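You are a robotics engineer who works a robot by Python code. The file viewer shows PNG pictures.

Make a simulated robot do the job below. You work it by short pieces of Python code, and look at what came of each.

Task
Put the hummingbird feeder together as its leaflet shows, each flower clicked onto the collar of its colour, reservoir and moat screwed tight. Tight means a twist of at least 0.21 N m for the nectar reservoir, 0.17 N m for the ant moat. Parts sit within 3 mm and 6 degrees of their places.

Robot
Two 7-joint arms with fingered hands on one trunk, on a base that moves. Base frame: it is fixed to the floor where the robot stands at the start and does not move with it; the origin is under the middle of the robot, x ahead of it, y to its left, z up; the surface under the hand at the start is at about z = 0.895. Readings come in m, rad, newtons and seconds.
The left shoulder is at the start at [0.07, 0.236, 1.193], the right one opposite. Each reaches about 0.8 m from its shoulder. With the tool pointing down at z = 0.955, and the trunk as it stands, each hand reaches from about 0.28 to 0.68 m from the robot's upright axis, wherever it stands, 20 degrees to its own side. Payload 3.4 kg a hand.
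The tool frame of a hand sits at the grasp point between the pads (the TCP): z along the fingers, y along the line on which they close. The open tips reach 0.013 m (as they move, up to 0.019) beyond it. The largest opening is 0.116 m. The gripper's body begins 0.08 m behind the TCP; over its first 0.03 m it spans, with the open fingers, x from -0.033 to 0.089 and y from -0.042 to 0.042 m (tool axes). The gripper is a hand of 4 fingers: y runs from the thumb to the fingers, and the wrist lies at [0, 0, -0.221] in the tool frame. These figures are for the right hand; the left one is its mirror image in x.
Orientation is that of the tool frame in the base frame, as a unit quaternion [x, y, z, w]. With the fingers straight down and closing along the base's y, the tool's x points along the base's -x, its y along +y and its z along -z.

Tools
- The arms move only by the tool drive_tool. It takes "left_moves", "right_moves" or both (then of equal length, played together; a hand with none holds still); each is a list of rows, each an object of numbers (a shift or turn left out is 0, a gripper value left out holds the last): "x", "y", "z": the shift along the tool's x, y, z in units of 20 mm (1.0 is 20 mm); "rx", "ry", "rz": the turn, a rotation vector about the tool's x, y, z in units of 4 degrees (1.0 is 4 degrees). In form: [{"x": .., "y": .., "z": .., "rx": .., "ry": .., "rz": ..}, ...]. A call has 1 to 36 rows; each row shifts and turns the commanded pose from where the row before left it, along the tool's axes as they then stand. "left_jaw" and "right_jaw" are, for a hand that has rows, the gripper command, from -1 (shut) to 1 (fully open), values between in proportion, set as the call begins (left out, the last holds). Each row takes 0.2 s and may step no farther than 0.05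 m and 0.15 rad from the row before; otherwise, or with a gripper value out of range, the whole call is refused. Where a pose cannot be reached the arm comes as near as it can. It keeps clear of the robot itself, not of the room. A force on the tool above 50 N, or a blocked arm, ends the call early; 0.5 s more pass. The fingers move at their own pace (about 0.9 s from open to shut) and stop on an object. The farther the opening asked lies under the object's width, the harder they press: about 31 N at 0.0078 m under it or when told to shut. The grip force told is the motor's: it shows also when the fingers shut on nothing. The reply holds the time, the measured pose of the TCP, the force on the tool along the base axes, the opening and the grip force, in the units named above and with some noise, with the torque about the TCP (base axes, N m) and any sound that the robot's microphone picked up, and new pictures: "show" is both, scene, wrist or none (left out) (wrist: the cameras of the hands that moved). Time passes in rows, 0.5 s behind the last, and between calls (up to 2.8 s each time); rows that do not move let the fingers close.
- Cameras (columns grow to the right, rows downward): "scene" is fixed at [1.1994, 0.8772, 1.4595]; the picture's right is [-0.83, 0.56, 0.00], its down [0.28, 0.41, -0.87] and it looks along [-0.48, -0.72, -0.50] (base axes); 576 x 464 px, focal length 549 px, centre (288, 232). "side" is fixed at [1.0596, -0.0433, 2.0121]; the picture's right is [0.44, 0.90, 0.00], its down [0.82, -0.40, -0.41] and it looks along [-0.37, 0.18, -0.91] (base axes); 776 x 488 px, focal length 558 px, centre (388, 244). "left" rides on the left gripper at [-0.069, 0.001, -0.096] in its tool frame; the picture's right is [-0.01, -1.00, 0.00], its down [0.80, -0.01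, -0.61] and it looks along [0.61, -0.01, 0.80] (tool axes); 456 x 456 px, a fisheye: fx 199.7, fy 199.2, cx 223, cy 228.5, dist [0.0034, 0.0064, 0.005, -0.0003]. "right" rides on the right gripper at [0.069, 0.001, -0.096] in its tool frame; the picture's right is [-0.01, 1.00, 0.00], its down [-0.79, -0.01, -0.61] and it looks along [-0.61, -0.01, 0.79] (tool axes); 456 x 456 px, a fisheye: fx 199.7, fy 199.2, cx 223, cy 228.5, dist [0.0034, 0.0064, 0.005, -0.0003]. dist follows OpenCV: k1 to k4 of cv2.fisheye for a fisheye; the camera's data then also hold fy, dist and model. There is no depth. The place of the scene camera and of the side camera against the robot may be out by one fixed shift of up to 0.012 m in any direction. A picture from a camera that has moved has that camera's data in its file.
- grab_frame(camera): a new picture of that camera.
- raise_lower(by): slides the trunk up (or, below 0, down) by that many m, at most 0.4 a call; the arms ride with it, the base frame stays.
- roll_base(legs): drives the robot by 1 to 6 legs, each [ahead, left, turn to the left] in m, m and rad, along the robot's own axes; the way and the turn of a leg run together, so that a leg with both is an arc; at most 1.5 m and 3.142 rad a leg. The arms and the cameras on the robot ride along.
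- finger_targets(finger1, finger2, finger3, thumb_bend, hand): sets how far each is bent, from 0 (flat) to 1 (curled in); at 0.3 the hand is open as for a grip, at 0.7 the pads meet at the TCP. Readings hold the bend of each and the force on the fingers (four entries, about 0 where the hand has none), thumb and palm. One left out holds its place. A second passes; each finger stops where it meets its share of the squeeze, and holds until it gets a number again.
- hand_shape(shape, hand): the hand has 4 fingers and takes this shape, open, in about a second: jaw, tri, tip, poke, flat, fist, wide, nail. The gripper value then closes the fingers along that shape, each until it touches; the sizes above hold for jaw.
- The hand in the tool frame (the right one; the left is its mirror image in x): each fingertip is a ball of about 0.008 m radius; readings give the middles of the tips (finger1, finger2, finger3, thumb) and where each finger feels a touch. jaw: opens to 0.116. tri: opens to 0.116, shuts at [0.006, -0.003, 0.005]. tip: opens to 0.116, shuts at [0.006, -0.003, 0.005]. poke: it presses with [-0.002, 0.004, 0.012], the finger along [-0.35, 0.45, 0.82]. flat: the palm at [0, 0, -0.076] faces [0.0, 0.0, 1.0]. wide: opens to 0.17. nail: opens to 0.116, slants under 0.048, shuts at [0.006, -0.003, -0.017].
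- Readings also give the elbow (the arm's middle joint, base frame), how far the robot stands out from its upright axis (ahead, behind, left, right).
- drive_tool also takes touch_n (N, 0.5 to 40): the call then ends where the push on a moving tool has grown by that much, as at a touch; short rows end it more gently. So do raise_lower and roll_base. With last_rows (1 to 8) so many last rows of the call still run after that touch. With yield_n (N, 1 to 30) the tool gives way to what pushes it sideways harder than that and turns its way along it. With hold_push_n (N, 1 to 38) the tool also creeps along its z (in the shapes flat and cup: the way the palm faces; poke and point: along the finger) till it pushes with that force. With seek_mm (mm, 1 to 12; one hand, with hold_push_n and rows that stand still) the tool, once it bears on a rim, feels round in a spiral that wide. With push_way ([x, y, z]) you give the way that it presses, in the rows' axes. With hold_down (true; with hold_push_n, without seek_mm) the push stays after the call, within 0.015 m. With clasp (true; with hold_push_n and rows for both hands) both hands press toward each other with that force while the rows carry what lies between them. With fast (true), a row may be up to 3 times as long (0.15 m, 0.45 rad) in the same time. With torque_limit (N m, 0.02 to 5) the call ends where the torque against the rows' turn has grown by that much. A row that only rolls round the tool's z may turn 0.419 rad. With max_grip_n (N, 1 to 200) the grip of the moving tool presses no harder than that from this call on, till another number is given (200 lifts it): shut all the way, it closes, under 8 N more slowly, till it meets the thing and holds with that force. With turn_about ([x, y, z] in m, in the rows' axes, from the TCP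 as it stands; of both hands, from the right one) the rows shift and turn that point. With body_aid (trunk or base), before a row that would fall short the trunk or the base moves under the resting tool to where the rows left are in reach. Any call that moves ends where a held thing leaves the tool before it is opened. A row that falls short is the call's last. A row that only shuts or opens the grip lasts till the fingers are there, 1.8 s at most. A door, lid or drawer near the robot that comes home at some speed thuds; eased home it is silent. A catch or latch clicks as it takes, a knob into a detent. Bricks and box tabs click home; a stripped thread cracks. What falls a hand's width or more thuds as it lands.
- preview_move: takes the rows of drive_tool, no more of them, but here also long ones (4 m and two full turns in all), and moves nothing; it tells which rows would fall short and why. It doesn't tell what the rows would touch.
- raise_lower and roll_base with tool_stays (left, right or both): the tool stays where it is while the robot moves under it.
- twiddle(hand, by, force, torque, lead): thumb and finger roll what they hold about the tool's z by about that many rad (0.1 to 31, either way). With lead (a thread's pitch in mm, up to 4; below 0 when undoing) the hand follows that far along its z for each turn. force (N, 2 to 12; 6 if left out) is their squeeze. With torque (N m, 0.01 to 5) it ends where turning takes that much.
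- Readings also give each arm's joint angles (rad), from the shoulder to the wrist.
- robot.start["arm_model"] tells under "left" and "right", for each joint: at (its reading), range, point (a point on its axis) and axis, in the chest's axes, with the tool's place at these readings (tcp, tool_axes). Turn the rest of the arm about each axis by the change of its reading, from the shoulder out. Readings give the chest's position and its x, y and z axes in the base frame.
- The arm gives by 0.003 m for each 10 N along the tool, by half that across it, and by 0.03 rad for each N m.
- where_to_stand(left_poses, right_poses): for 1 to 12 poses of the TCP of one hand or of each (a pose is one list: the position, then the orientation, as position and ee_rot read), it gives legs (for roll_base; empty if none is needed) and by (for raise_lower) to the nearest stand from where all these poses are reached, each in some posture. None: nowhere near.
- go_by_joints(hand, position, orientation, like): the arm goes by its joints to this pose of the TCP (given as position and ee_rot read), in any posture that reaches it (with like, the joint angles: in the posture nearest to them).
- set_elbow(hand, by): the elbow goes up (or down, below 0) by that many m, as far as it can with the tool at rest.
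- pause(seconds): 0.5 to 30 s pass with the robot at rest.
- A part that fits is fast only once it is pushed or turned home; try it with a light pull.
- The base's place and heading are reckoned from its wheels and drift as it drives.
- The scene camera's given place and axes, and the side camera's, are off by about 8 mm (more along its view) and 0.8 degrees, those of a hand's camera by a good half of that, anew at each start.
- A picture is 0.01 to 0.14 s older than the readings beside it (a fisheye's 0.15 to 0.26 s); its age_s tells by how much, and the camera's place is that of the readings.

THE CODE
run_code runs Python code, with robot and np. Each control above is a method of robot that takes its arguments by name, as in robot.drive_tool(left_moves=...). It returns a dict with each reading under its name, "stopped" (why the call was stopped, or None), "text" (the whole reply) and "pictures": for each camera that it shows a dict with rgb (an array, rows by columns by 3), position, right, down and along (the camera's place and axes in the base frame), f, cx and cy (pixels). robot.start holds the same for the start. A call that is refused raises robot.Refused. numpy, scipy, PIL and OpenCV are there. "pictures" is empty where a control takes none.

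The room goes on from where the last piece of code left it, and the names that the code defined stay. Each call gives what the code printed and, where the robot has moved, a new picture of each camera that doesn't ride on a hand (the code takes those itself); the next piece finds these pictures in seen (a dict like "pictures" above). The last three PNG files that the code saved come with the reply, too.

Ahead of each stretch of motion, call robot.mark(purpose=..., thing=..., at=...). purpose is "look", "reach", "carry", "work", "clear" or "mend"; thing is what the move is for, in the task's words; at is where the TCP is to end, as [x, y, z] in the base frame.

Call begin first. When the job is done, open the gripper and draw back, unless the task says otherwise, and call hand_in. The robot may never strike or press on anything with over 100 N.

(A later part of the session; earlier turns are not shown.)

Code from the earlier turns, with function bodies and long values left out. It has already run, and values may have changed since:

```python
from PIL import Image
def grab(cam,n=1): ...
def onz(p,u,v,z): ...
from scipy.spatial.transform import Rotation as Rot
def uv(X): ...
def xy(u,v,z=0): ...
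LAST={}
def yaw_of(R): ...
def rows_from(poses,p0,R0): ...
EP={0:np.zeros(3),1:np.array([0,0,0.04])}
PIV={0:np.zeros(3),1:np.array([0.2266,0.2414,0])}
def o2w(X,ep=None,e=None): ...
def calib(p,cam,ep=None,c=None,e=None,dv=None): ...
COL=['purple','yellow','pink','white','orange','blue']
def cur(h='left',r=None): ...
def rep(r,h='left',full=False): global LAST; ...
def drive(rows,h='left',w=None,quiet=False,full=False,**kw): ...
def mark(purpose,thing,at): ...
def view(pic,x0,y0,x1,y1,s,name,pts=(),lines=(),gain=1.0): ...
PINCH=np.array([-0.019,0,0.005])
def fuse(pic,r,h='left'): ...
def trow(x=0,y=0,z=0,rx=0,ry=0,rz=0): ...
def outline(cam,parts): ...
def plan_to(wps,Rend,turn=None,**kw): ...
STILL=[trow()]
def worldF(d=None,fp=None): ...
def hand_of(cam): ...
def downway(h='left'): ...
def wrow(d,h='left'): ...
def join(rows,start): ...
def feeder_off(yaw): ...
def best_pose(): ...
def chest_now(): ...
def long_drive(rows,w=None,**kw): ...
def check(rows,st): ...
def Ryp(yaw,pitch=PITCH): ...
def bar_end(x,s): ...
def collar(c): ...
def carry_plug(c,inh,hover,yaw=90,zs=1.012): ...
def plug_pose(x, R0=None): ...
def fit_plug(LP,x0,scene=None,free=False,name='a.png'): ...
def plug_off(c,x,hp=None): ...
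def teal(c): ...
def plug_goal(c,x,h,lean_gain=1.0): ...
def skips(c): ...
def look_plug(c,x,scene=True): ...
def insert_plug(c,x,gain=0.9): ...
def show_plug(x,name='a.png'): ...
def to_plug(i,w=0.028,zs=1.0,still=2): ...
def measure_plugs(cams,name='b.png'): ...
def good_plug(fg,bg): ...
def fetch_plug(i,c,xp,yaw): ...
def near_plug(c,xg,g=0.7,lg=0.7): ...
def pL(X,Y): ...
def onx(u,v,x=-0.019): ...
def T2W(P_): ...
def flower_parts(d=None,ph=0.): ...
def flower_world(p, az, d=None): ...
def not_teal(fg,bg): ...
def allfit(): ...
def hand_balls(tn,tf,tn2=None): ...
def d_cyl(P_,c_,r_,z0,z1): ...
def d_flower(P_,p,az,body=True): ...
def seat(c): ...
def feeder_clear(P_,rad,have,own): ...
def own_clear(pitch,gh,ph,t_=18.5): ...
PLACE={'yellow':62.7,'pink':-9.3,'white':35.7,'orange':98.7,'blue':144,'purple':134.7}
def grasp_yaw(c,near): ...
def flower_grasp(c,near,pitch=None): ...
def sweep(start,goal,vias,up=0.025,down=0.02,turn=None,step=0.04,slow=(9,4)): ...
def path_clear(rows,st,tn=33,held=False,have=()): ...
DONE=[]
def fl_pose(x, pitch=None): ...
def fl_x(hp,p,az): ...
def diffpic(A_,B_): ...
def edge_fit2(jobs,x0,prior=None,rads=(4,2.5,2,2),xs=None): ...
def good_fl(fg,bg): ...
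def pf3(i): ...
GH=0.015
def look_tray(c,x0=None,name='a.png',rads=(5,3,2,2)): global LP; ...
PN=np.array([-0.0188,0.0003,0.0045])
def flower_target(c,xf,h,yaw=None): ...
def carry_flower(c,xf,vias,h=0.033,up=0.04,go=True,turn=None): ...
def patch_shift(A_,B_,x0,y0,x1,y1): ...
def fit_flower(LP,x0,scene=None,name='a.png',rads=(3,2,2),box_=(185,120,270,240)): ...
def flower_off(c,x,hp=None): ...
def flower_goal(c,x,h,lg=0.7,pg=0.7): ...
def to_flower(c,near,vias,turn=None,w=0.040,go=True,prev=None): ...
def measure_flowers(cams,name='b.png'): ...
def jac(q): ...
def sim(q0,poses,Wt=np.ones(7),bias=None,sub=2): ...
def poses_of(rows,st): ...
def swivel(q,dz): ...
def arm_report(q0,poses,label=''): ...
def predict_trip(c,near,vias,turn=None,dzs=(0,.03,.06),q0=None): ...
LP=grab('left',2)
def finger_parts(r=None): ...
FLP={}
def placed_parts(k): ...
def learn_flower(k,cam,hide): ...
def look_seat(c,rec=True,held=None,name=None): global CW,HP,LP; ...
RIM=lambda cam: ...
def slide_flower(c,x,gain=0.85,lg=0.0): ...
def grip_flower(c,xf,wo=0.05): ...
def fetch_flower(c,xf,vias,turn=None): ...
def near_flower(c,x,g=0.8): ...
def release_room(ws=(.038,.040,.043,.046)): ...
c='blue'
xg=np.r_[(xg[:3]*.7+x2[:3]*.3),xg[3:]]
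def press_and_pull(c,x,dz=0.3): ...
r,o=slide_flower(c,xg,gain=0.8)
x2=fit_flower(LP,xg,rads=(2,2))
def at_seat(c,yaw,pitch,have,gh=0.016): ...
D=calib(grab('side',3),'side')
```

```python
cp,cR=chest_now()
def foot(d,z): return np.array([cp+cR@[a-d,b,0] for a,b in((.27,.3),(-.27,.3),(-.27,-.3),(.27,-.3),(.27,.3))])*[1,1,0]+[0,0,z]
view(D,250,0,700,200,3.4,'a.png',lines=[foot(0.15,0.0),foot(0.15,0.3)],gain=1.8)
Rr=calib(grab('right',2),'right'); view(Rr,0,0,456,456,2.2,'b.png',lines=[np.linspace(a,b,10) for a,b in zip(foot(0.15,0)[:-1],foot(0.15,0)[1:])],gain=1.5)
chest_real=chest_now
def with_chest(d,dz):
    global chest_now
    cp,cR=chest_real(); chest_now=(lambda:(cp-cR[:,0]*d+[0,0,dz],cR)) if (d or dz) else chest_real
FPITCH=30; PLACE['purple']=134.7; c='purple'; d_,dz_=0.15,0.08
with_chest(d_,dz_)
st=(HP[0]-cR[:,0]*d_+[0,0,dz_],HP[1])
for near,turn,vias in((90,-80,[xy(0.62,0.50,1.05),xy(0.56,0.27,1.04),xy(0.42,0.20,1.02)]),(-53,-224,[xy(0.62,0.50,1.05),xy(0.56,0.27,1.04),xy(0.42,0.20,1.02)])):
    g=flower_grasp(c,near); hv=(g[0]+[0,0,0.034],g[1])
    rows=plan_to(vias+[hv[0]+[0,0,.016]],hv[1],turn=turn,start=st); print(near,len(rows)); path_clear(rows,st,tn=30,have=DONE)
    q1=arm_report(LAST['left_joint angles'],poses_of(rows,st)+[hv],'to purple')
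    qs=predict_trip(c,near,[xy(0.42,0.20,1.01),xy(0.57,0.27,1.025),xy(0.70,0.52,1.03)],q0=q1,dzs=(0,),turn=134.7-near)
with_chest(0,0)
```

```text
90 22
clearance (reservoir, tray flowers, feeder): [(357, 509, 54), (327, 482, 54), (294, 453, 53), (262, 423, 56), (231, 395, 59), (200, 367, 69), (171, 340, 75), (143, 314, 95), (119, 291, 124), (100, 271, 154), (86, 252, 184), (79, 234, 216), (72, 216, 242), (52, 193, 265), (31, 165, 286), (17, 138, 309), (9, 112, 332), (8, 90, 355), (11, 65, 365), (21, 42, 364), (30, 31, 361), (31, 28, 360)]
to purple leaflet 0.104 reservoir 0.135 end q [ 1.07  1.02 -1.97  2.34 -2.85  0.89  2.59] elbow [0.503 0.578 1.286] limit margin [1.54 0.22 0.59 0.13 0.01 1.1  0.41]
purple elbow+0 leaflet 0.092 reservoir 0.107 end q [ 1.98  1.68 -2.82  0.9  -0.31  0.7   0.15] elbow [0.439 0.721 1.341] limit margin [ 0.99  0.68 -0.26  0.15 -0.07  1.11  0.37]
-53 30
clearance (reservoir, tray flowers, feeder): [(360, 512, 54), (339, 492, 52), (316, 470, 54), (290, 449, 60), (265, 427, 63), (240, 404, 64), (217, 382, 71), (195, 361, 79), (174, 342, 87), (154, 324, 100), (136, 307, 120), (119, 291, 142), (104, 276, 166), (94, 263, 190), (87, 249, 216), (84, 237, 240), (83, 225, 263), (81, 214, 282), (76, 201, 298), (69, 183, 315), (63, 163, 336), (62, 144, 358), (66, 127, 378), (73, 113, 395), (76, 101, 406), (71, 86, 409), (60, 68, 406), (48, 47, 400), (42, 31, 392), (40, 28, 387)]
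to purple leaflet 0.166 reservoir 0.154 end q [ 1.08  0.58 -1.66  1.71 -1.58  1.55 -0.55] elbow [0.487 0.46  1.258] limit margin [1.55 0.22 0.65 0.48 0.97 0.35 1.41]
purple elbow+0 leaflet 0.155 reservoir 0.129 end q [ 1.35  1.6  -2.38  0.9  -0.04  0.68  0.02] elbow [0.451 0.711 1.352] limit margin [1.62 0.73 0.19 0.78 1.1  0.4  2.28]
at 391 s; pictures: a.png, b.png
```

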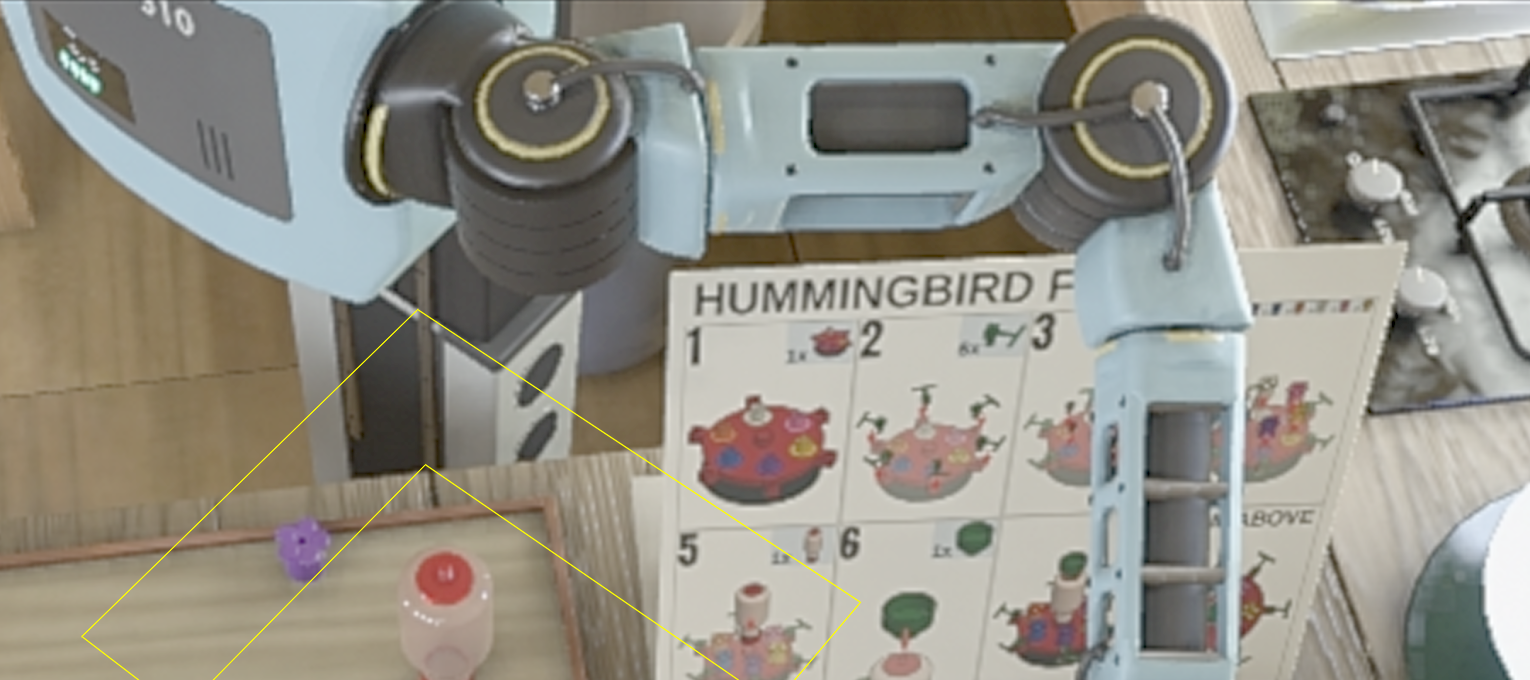

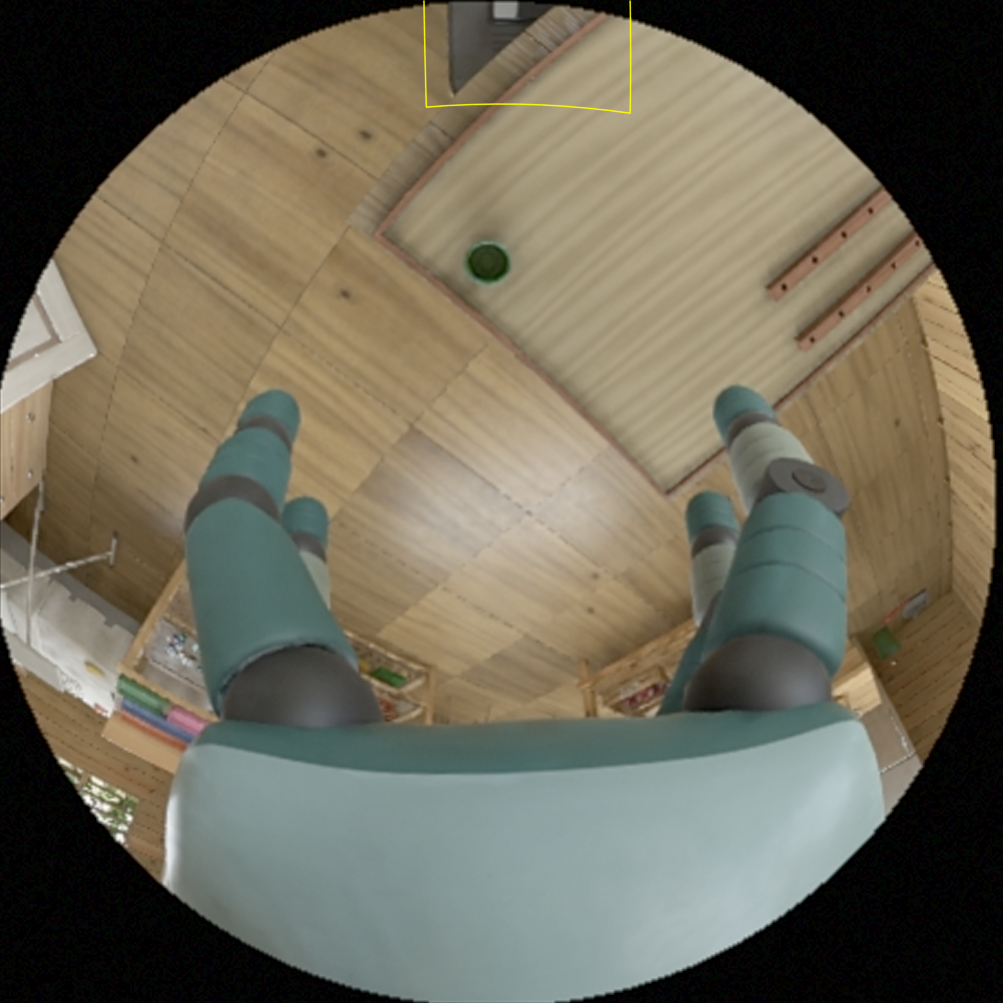

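```python
mark('clear','blue flower',cur()[0]+[0,0,0.08]); drive(STILL*2,w=0.046)
r=robot.raise_lower(by=0.08); rep(r); assert r['stopped'] is None
mark('reach','purple flower',cur()[0]-chest_now()[1][:,0]*0.15)
r=robot.roll_base(legs=[[-0.15,0,0]]); rep(r); print(r['robot x, y, heading'])
x_,y_,h_=r['robot x, y, heading']; PIV[2]=np.array([x_,y_,0.]); EP[2]=np.r_[(o2w(PIV[2],1)-PIV[2])[:2],EP[1][2]]; EPOCH=2
FPITCH=30
LP=grab('left',3); c0=calib(fuse(LP,LAST),'left')
view(c0,0,0,456,456,2.2,'a.png',lines=[l for k in COL for l in outline(c0,worldF()['disc_'+k] if k not in DONE else placed_parts(k))])
measure_flowers([calib(grab('scene',6),'scene')])
```

```text
t=392.5 stop=None uv=[0.7416 0.6627 0.9699] yaw=170.5 tilt=22.9 F=[-0.3, -0.5, 0.0] T=[0.03, 0.0, -0.03] w=0.0469 gf=0.1 ff=[0.0, 0.0, 0.0, 0.1, 0.1, 0.0]
   q [1.443, 2.379, -1.923, 1.726, -1.497, 0.721, 1.51] elbow [0.382 0.69  1.307] chest z 1.2943
    {'left_mean force': [-0.82, 0.19, -0.6], 'right_mean force': [0.1, -0.2, 0.07], "left joints allow a turn about the tool's z of": [4.363, -3.316]}
t=393.9 stop=None uv=[0.7418 0.6607 1.0508] yaw=170.5 tilt=22.9 F=[-0.9, 0.9, 0.4] T=[-0.01, 0.0, 0.03] w=0.0469 gf=0.2 ff=[0.0, 0.1, 0.1, 0.1, 0.0, 0.0]
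   q [1.445, 2.379, -1.927, 1.726, -1.499, 0.719, 1.511] elbow [0.382 0.691 1.389] chest z 1.3736
t=396.2 stop=None uv=[0.6391 0.7717 1.049 ] yaw=170.2 tilt=22.8 F=[-0.1, -0.4, -0.3] T=[0.02, 0.03, 0.0] w=0.0469 gf=0.1 ff=[0.0, 0.0, 0.0, 0.0, 0.1, 0.1]
   q [1.443, 2.381, -1.923, 1.728, -1.497, 0.721, 1.511] elbow [0.273 0.802 1.389] chest z 1.3735
[0.1669, 0.3814, -1.166]
yellow off mm [2.72 7.47 9.21] deg [-1.   0.3 -0.8] [98]
pink off mm [2.8  6.14 7.3 ] deg [-0.4  0.5  0. ] [97]
white off mm [0.45 0.08 1.53] deg [ 0.1 -1.1  1.6] [51]
orange off mm [0.67 3.87 3.74] deg [ 1.   0.7 -0.6] [78]
blue off mm [ 5.42 30.92 27.24] deg [ 4.1 -1.8  3.9] [89]
at 396 s; pictures: scene, side, a.png, b.png
```

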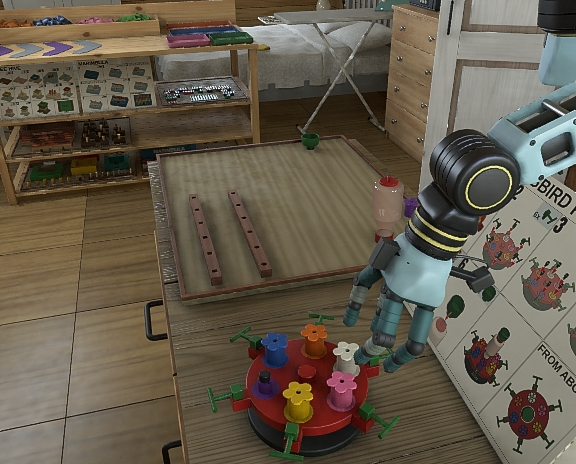

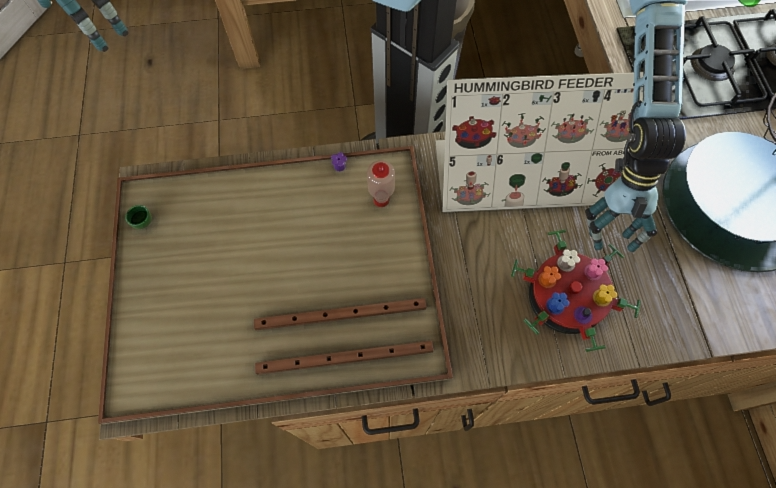

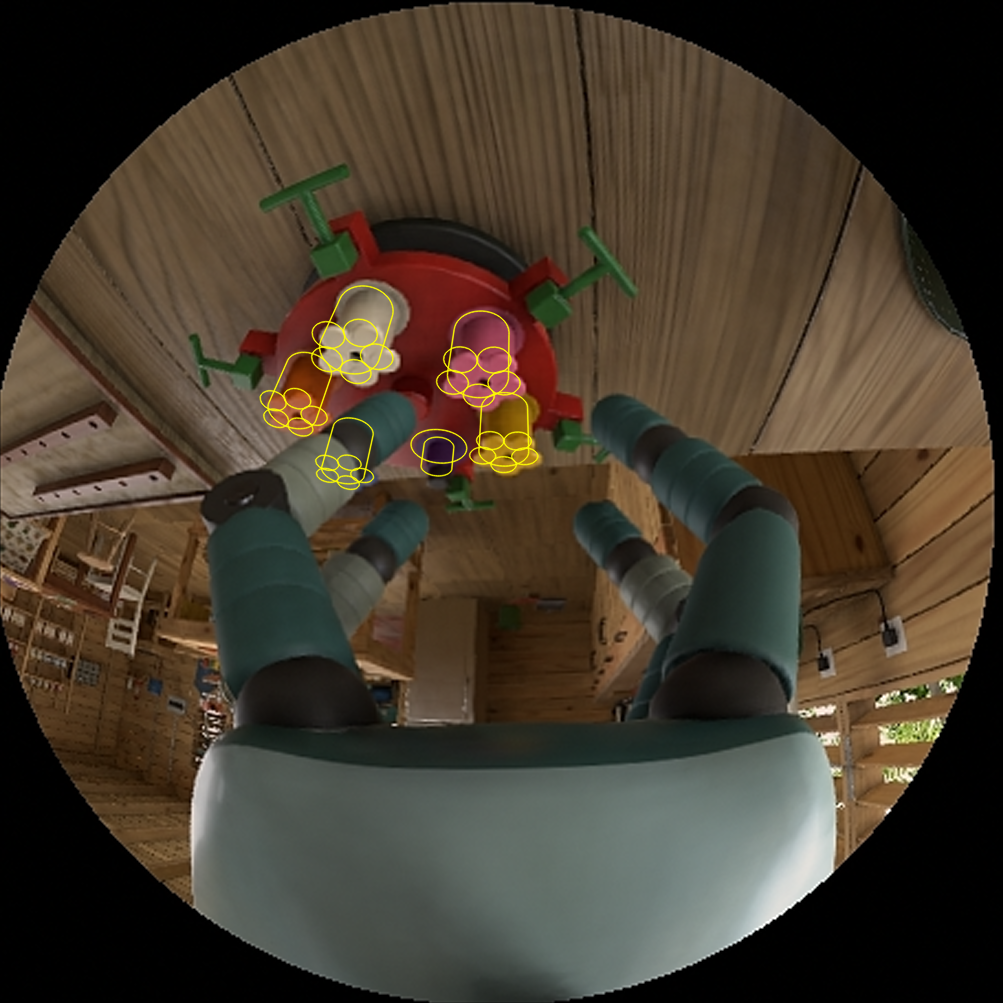

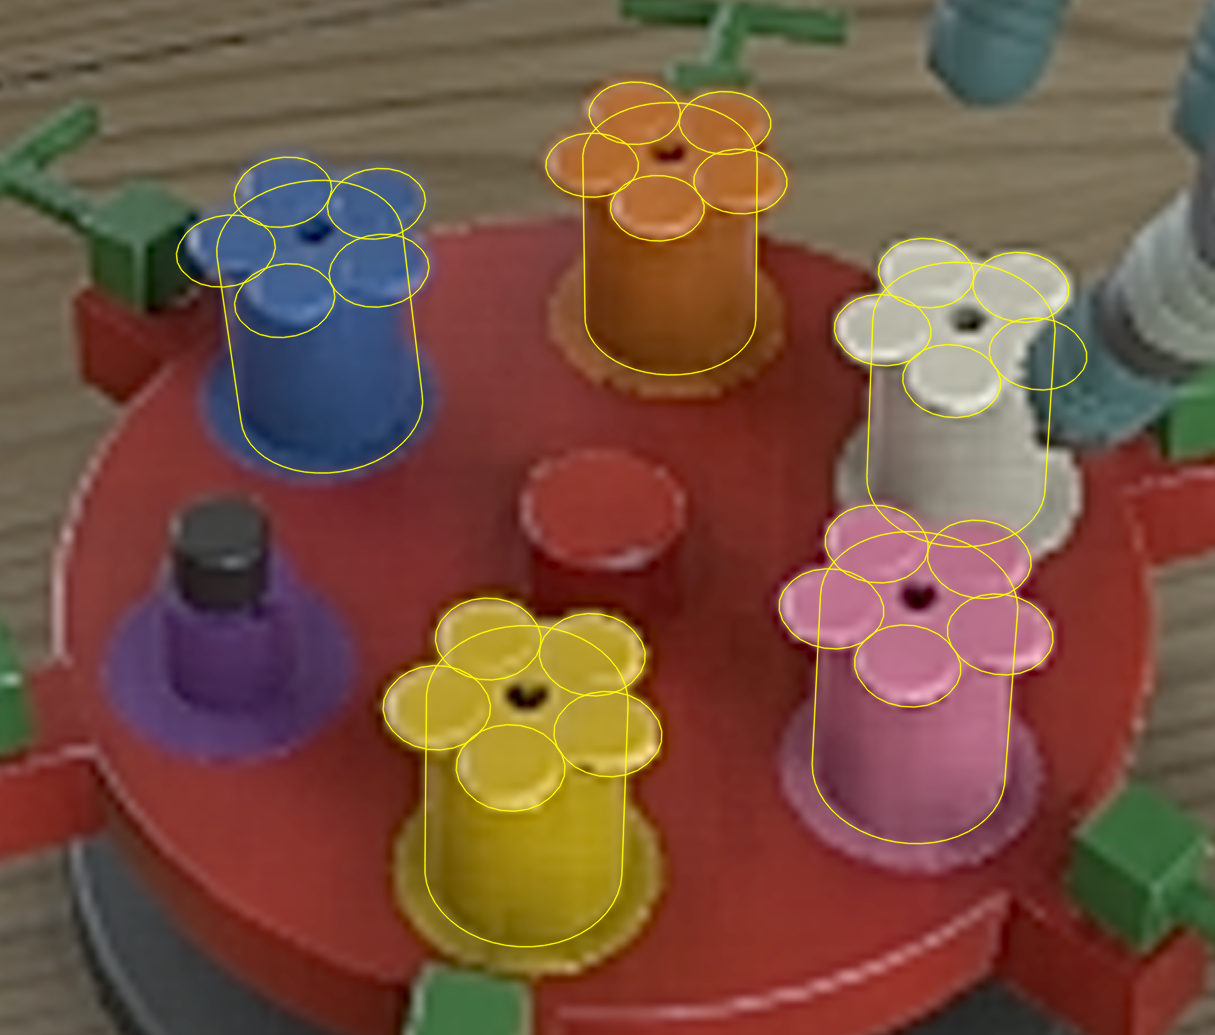

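```python
measure_flowers([calib(grab('scene',6),'scene'),calib(grab('side',6),'side')],name=None)
FLP['blue']=np.r_[0,0,0.001,0,0,0]
def reregister():
    look_seat('purple',rec=False,name='a.png'); h0=hand_of(calib(fuse(LP,LAST),'left'))
    dpsi=((HP[1]*h0[1].inv()).as_rotvec()[2]-np.radians(0.08))*0.6; d=HP[0]-h0[0]-feeder_off(yaw_of(h0[1]))
    arm=h0[0]-o2w(PIV[EPOCH]); d=d-np.cross([0,0,dpsi],arm); EP[EPOCH]=EP[EPOCH]+[d[0],d[1],dpsi]; print('EP',EP[EPOCH])
reregister(); reregister()
S=calib(grab('scene',12),'scene'); D=calib(grab('side',12),'side')
Image.fromarray(np.hstack([view(S,360,165,420,255,11,None,gain=1.3),view(D,355,150,410,215,990/65,None,gain=1.3)[:990]])).save('b.png')
```

```text
yellow off mm [ 0.17 -0.3   1.24] deg [-0.6 -0.7 -0.6] [92, 49]
pink off mm [0.42 0.4  1.33] deg [-0.4  0.1  0.1] [92, 39]
white off mm [ 0.15 -0.63  1.05] deg [-0.3 -1.5  0.8] [51, 41]
orange off mm [-0.17  0.57  1.22] deg [ 0.2 -0.2 -1.2] [77, 41]
blue off mm [ 0.   -0.06  0.9 ] deg [-0.5 -1.1  1.1] [86, 43]
seen-read mm [-3.23 -2.14 -0.44] deg [-0.07 -0.16  0.37] med 0.179 [35, 63, 105, 111, 62, 13]
EP [-0.005   0.0013  0.0244]
seen-read mm [-1.54 -2.66 -0.44] deg [-0.06 -0.17  0.21] med 0.18 [36, 62, 105, 111, 61, 13]
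EP [-0.0048  0.0003  0.0258]
at 396 s; pictures: a.png, b.png
```

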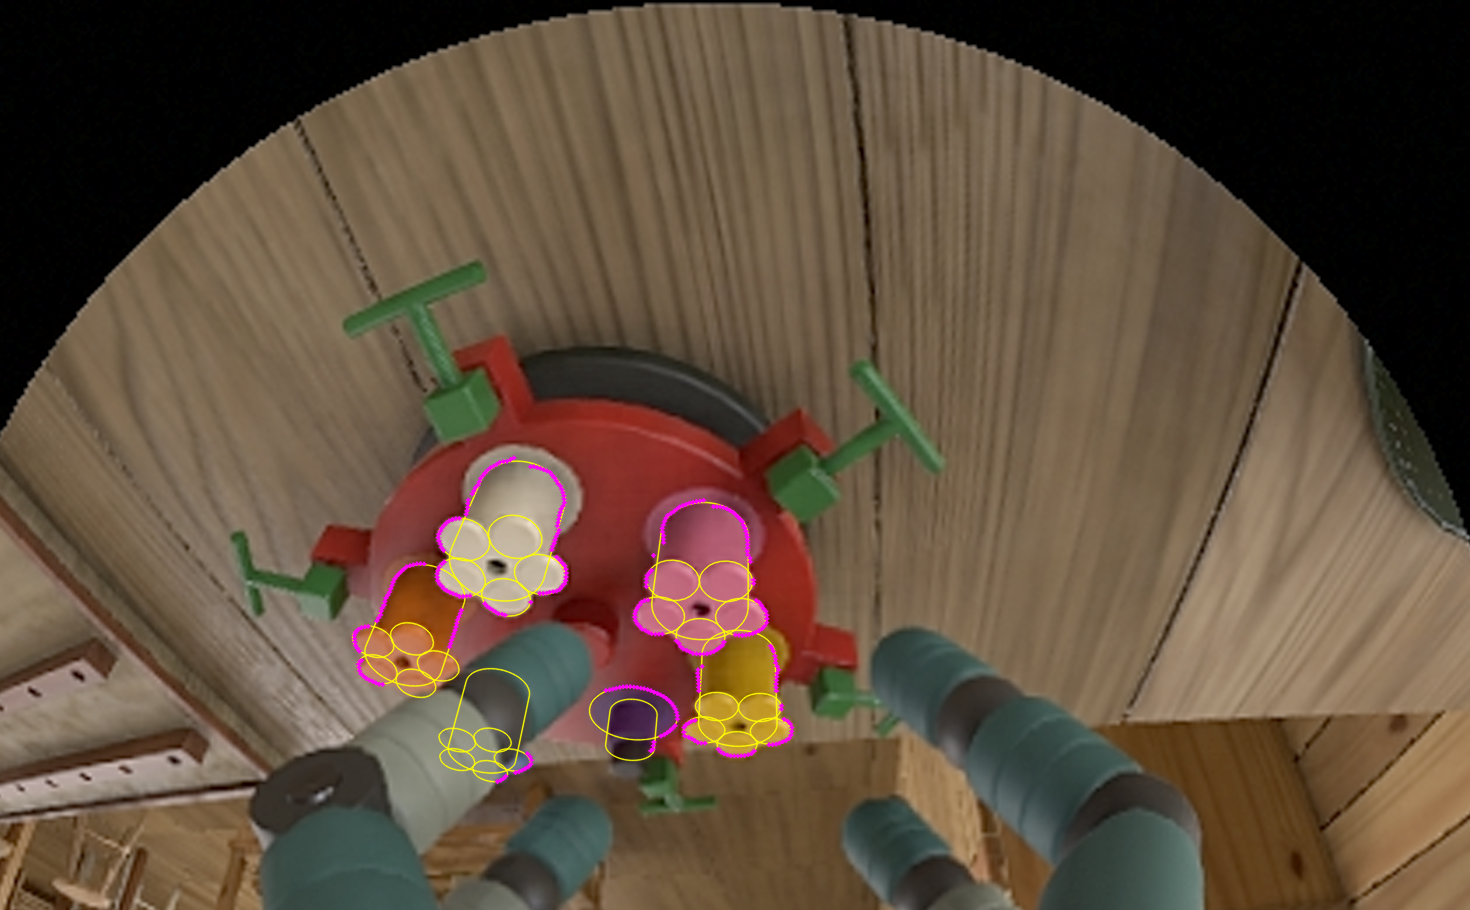

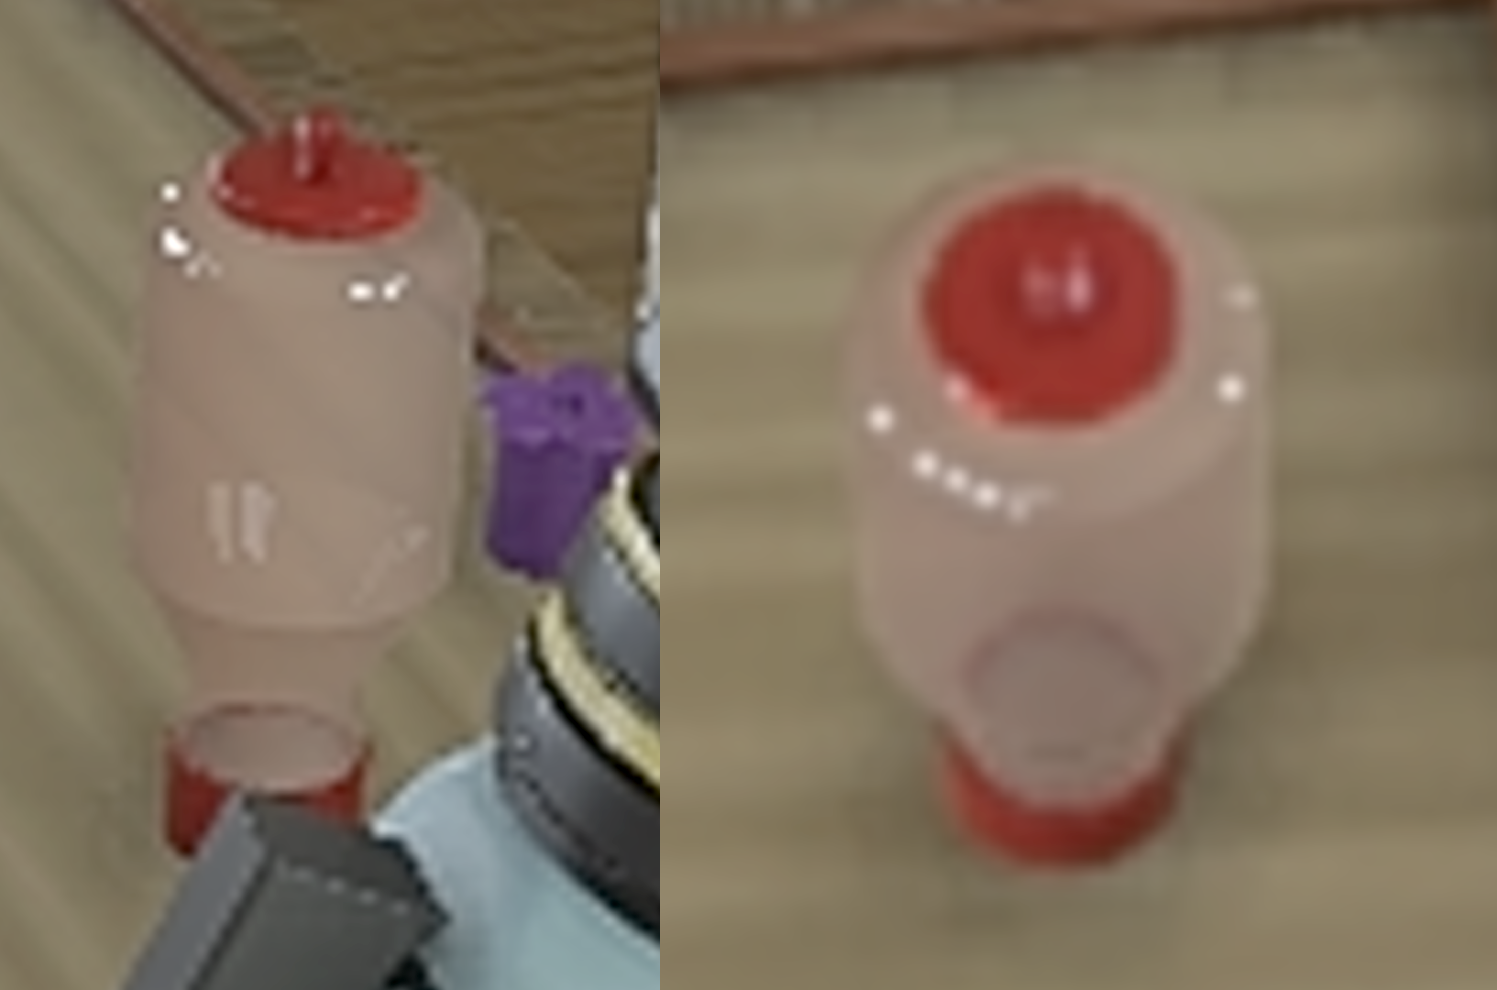

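```python
c='purple'; st=best_pose(); g=flower_grasp(c,-53); hv=(g[0]+[0,0,0.034],g[1])
rows=plan_to([xy(0.62,0.50,1.05),xy(0.56,0.27,1.04),xy(0.42,0.20,1.02),hv[0]+[0,0,.016]],hv[1],turn=-224,start=st)
e=join(rows,st); rows+=rows_from([(hv[0]+[0,0,d],hv[1]) for d in(.009,.004,0)],*e)+STILL*2
print(len(rows)); check(rows+[trow(*g[1].inv().apply([0,0,-34]))],st); path_clear(rows,st,tn=31,have=DONE); arm_report(LAST['left_joint angles'],poses_of(rows,st))
mark('reach','purple flower',g[0]); long_drive(rows)
xf=look_tray(c)
Lc=calib(fuse(LP,LAST),'left'); view(Lc,0,0,456,456,2.2,'b.png')
```

```text
35
clearance (reservoir, tray flowers, feeder): [(364, 516, 55), (342, 495, 52), (319, 473, 53), (294, 452, 60), (268, 430, 62), (243, 407, 64), (219, 384, 69), (197, 363, 78), (176, 344, 86), (156, 326, 98), (137, 309, 118), (120, 293, 140), (106, 278, 163), (94, 264, 188), (88, 250, 213), (84, 238, 238), (83, 226, 261), (81, 214, 280), (76, 202, 296), (69, 185, 314), (62, 165, 334), (61, 145, 356), (66, 128, 377), (72, 114, 394), (76, 102, 405), (70, 87, 408), (59, 68, 406), (48, 47, 399), (41, 32, 391), (40, 28, 387), (40, 22, 386), (40, 17, 385), (40, 14, 384), (40, 14, 384), (40, 14, 384)]
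 leaflet 0.165 reservoir 0.154 end q [ 1.08  0.59 -1.65  1.72 -1.58  1.56 -0.55] elbow [0.487 0.46  1.257] limit margin [1.55 0.22 0.65 0.48 0.98 0.34 1.43]
t=403.9 stop=None uv=[0.317  0.2774 0.9713] yaw=-53.1 tilt=30.1 F=[-0.4, 1.4, -0.2] T=[0.0, 0.0, 0.03] w=0.0469 gf=0.1 ff=[0.0, 0.0, 0.0, 0.0, 0.0, 0.0]
   q [1.072, 0.599, -1.637, 1.74, -1.59, 1.566, -0.527] elbow [0.486 0.463 1.255] chest z 1.3728
    {'left_mean force': [-0.05, 0.03, -0.08], 'right_mean force': [0.09, 0.21, -0.34], "left joints allow a turn about the tool's z of": [2.443, -3.491]}
expected [-44.2   0.5  48.9] 36.2 seen [-43.84   0.93  49.33] [0.  0.2] 39.4 med 0.124 186
at 404 s; pictures: scene, side, a.png, b.png
```

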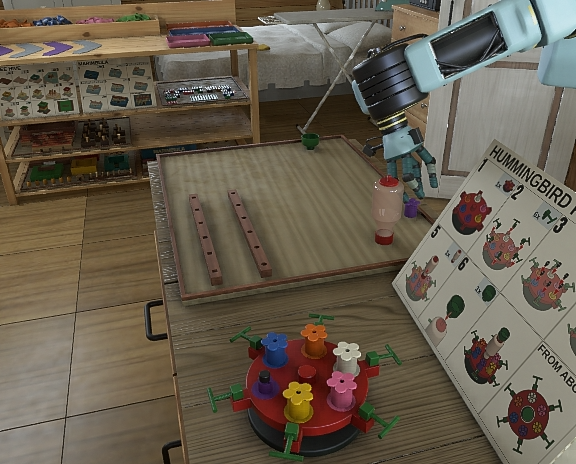

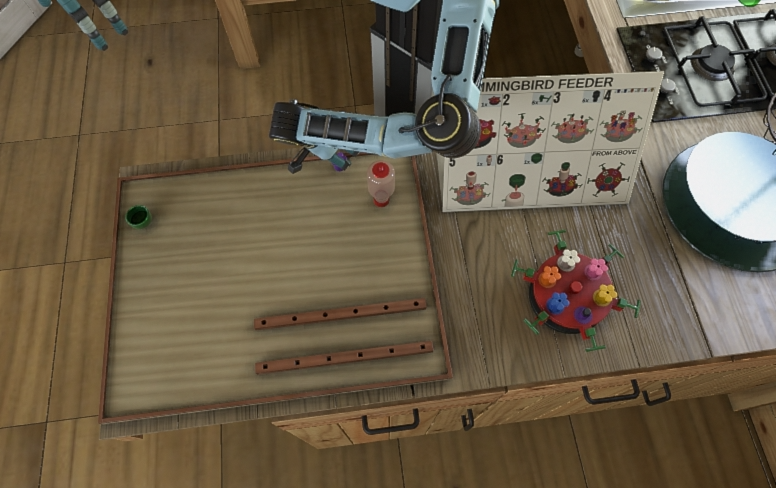

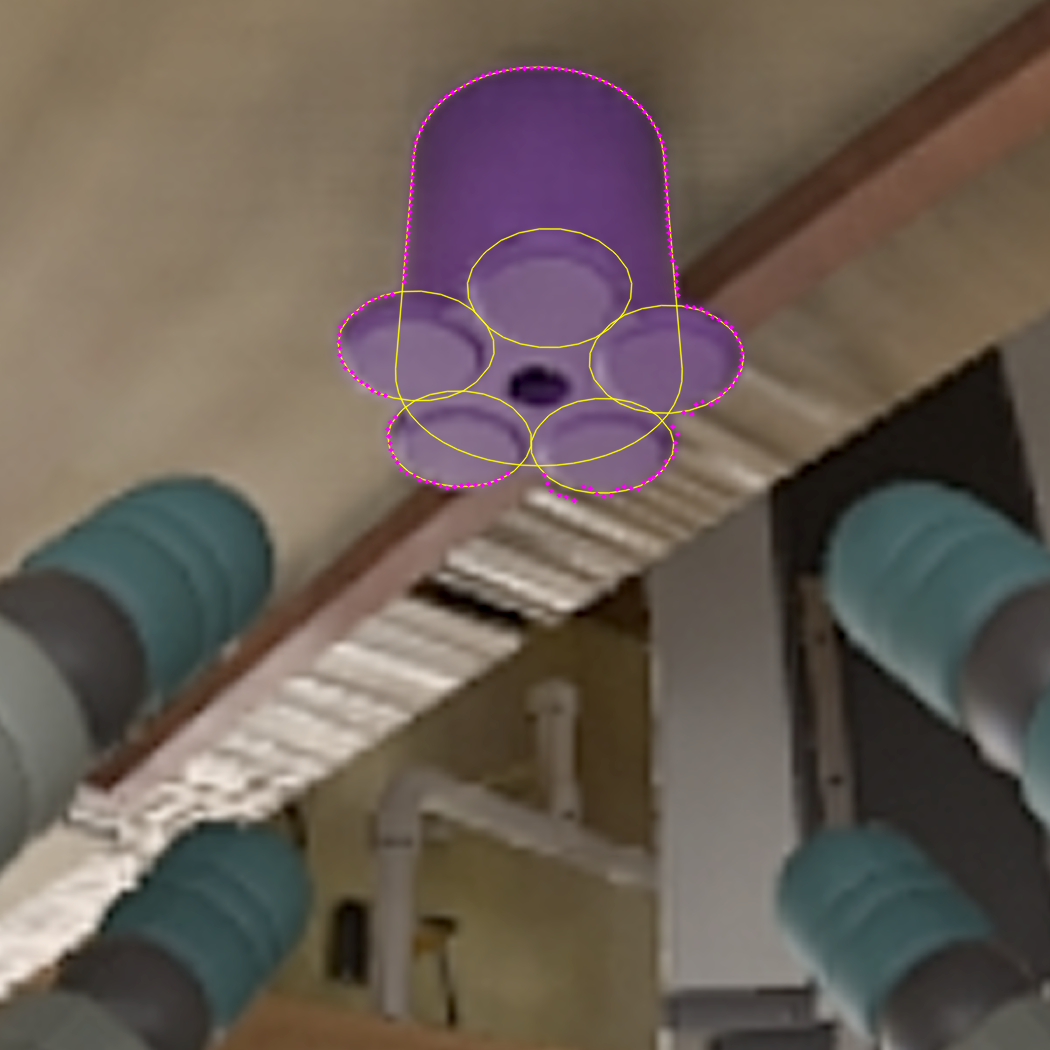

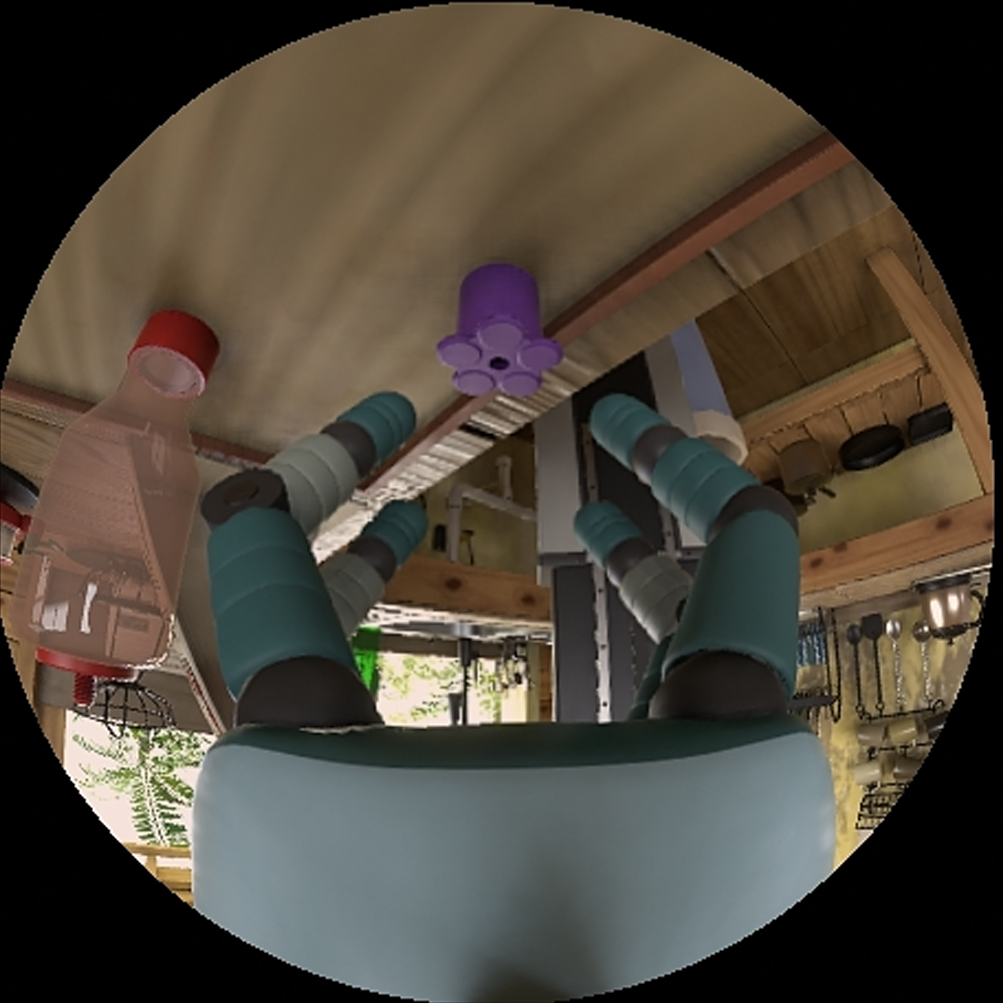

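```python
RES1=calib(fuse(grab('left',6),LAST),'left')
print('rim',[uv(onz(RES1,x/2.2,y/2.2,z)).round(3) for x,y,z in((700,215,0.907),(715,235,0.917),(600,292,0.907))])
def grip_flower(c,xf,wo=0.048):
    ax=Rot.from_rotvec(fl_pose(xf)[3:]).apply([0,0,1]); dl=np.radians((np.degrees(xf[5])+18)%36-18); Rg=Rot.from_rotvec(ax*dl)
    pt=xf[:3]-ax*GH; pg=pt-Rg.apply(PN); v=ax*(pg@ax); lat=pg-v
    ps=[(v*b+lat*a,Rot.from_rotvec(ax*dl*a)) for a,b in((.7,.1),(1,.35),(1,.69),(1,.91),(1,1))]
    drive(rows_from(ps,np.zeros(3),Rot.identity())+STILL*2,w=wo)
    x0=np.r_[Rg.inv().apply(xf[:3]-pg),xf[3:5],xf[5]-dl]; x=look_tray(c,x0,name='a.png',rads=(5,3,2,2))
    e=(x[:3]-ax*GH-PN)*1000; print('off',e.round(2)); assert np.linalg.norm(e)<5 and np.abs(x[3:5]).max()<0.04
    if np.linalg.norm(e)>1.8: drive([trow(*(e*.7))],w=0.034); x[:3]-=e*.7/1000
    r=drive(STILL*3,w=0.0,max_grip_n=20)
    if min(r['left_finger forces'][0],r['left_finger forces'][4])<12: r=drive(STILL*3,w=0.0)
    print(r['left_fingertips'],r['left_bend'])
    assert 12<r['left_finger forces'][0]<35 and 12<r['left_finger forces'][4]<35
    return look_tray(c,x,name='b.png',rads=(3,2,2))
xg=fetch_flower(c,xf,[xy(0.42,0.20,1.01),xy(0.57,0.27,1.025),xy(0.70,0.52,1.035)],turn=188)
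```

```text
rim [array([0.302, 0.202, 0.907]), array([0.301, 0.201, 0.917]), array([0.3  , 0.245, 0.907])]
t=405.3 stop=None uv=[0.3175 0.2798 0.9362] yaw=-56.8 tilt=30.1 F=[0.6, 0.8, 6.2] T=[-0.14, 0.19, -0.02] w=0.0479 gf=0.1 ff=[0.0, 0.0, 0.0, 0.0, 5.8, 0.0]
   q [1.028, 0.546, -1.677, 1.644, -1.641, 1.529, -0.623] elbow [0.479 0.453 1.243] chest z 1.3736
    {'left_mean force': [0.4, 0.45, 5.34], 'left_touch': [None, None, None, [-0.0225, -0.0344, 0.0135]], 'right_mean force': [0.03, 0.09, -0.37], "left joints allow a turn about the tool's z of": [2.269, -3.665]}
expected [-27.3  -0.2  17.8] 32.7 seen [-27.69  -0.45  19.35] [-0.4  0.7] 34.5 med 0.11 222
off [-1.43 -0.74  1.84]
t=406.1 stop=None uv=[0.3158 0.278  0.9369] yaw=-57.6 tilt=30.0 F=[-3.1, 2.2, 10.4] T=[-0.14, 0.37, -0.12] w=0.04 gf=11.7 ff=[0.0, 0.0, 0.1, 0.0, 10.7, 0.0]
   q [1.026, 0.545, -1.674, 1.639, -1.639, 1.525, -0.635] elbow [0.474 0.452 1.241] chest z 1.3719
    {'left_touch': [None, None, None, [-0.0224, -0.032, 0.0125]], "left joints allow a turn about the tool's z of": [2.269, -3.665]}
t=407.1 stop=None uv=[0.3167 0.2796 0.9344] yaw=-56.7 tilt=30.0 F=[-0.3, -1.3, 4.1] T=[-0.04, 0.02, 0.02] w=0.0277 gf=20.4 ff=[15.4, 0.1, 0.1, 0.0, 16.2, 0.1]
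   q [1.026, 0.541, -1.679, 1.635, -1.644, 1.527, -0.627] elbow [0.477 0.454 1.238] chest z 1.3722
    {'left_mean force': [-1.46, 0.1, 5.63], 'left_touch': [[-0.0193, 0.0086, 0.0028], None, None, [-0.0191, -0.0164, 0.0018]], 'right_mean force': [0.2, -0.04, -0.06], "left joints allow a turn about the tool's z of": [2.269, -3.665]}
[[-0.0183, 0.0138, 0.0022], [0.0187, 0.0054, -0.0013], [0.0185, -0.0061, -0.0005], [-0.0196, -0.0212, 0.0018]] [0.67, 0.73, 0.72, 0.58]
expected [-26.2   0.8  16.3] 32.7 seen [-24.61  -0.95  19.57] [-0.   5.9] 32.5 med 0.219 109
33 rows, yaw 131.22482035172573
clearance (reservoir, tray flowers, feeder): [(48, 999, 390), (48, 999, 390), (48, 999, 391), (48, 999, 393), (50, 999, 398), (59, 999, 407), (71, 999, 415), (79, 999, 413), (76, 999, 400), (68, 999, 379), (64, 999, 355), (68, 999, 330), (79, 999, 307), (92, 999, 287), (103, 999, 266), (114, 999, 242), (126, 999, 216), (141, 999, 188), (159, 999, 157), (180, 999, 128), (204, 999, 103), (229, 999, 85), (255, 999, 66), (281, 999, 50), (309, 999, 28), (338, 999, 19), (368, 999, 16), (392, 999, 23), (404, 999, 27), (404, 999, 23), (404, 999, 21), (404, 999, 21), (404, 999, 21)]
 leaflet 0.152 reservoir 0.129 end q [ 1.16  1.67 -1.96  0.94 -0.51  0.79  0.3 ] elbow [0.443 0.72  1.363] limit margin [1.71 0.78 0.6  0.79 1.13 0.37 2.35]
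t=415.2 stop=None uv=[0.762  0.7021 1.0083] yaw=130.8 tilt=24.2 F=[0.3, 0.4, 0.3] T=[0.02, 0.02, -0.01] w=0.0258 gf=20.0 ff=[15.3, 0.0, 0.0, 0.1, 15.2, 0.0]
   q [1.127, 1.695, -1.906, 0.97, -0.532, 0.789, 0.314] elbow [0.438 0.725 1.365] chest z 1.3703
    {'left_mean force': [0.14, -0.25, -0.1], 'left_touch': [[-0.0188, 0.0109, 0.0026], None, None, [-0.0191, -0.0146, 0.0028]], 'right_mean force': [-0.05, 0.05, 0.26], "left joints allow a turn about the tool's z of": [3.316, -2.618]}
seen-read mm [-2.33 -1.74 -0.88] deg [-0.12 -0.39  0.03] med 0.146 [103, 187, 131, 85]
flower [-27.23  -2.82  17.5 ] [-0.6 -0.3] 36.0 [0. 0. 0.] med 0.093 [137] sd [0.08 0.05 0.12] [0.4 0.3 0.8]
rim from seat (ahead, side, down) mm [ -2.61  -2.94 -34.39] lean deg [-5.8  0.1] petal error -3.4
at 415 s; pictures: scene, side, b.png, c.png, a.png
```

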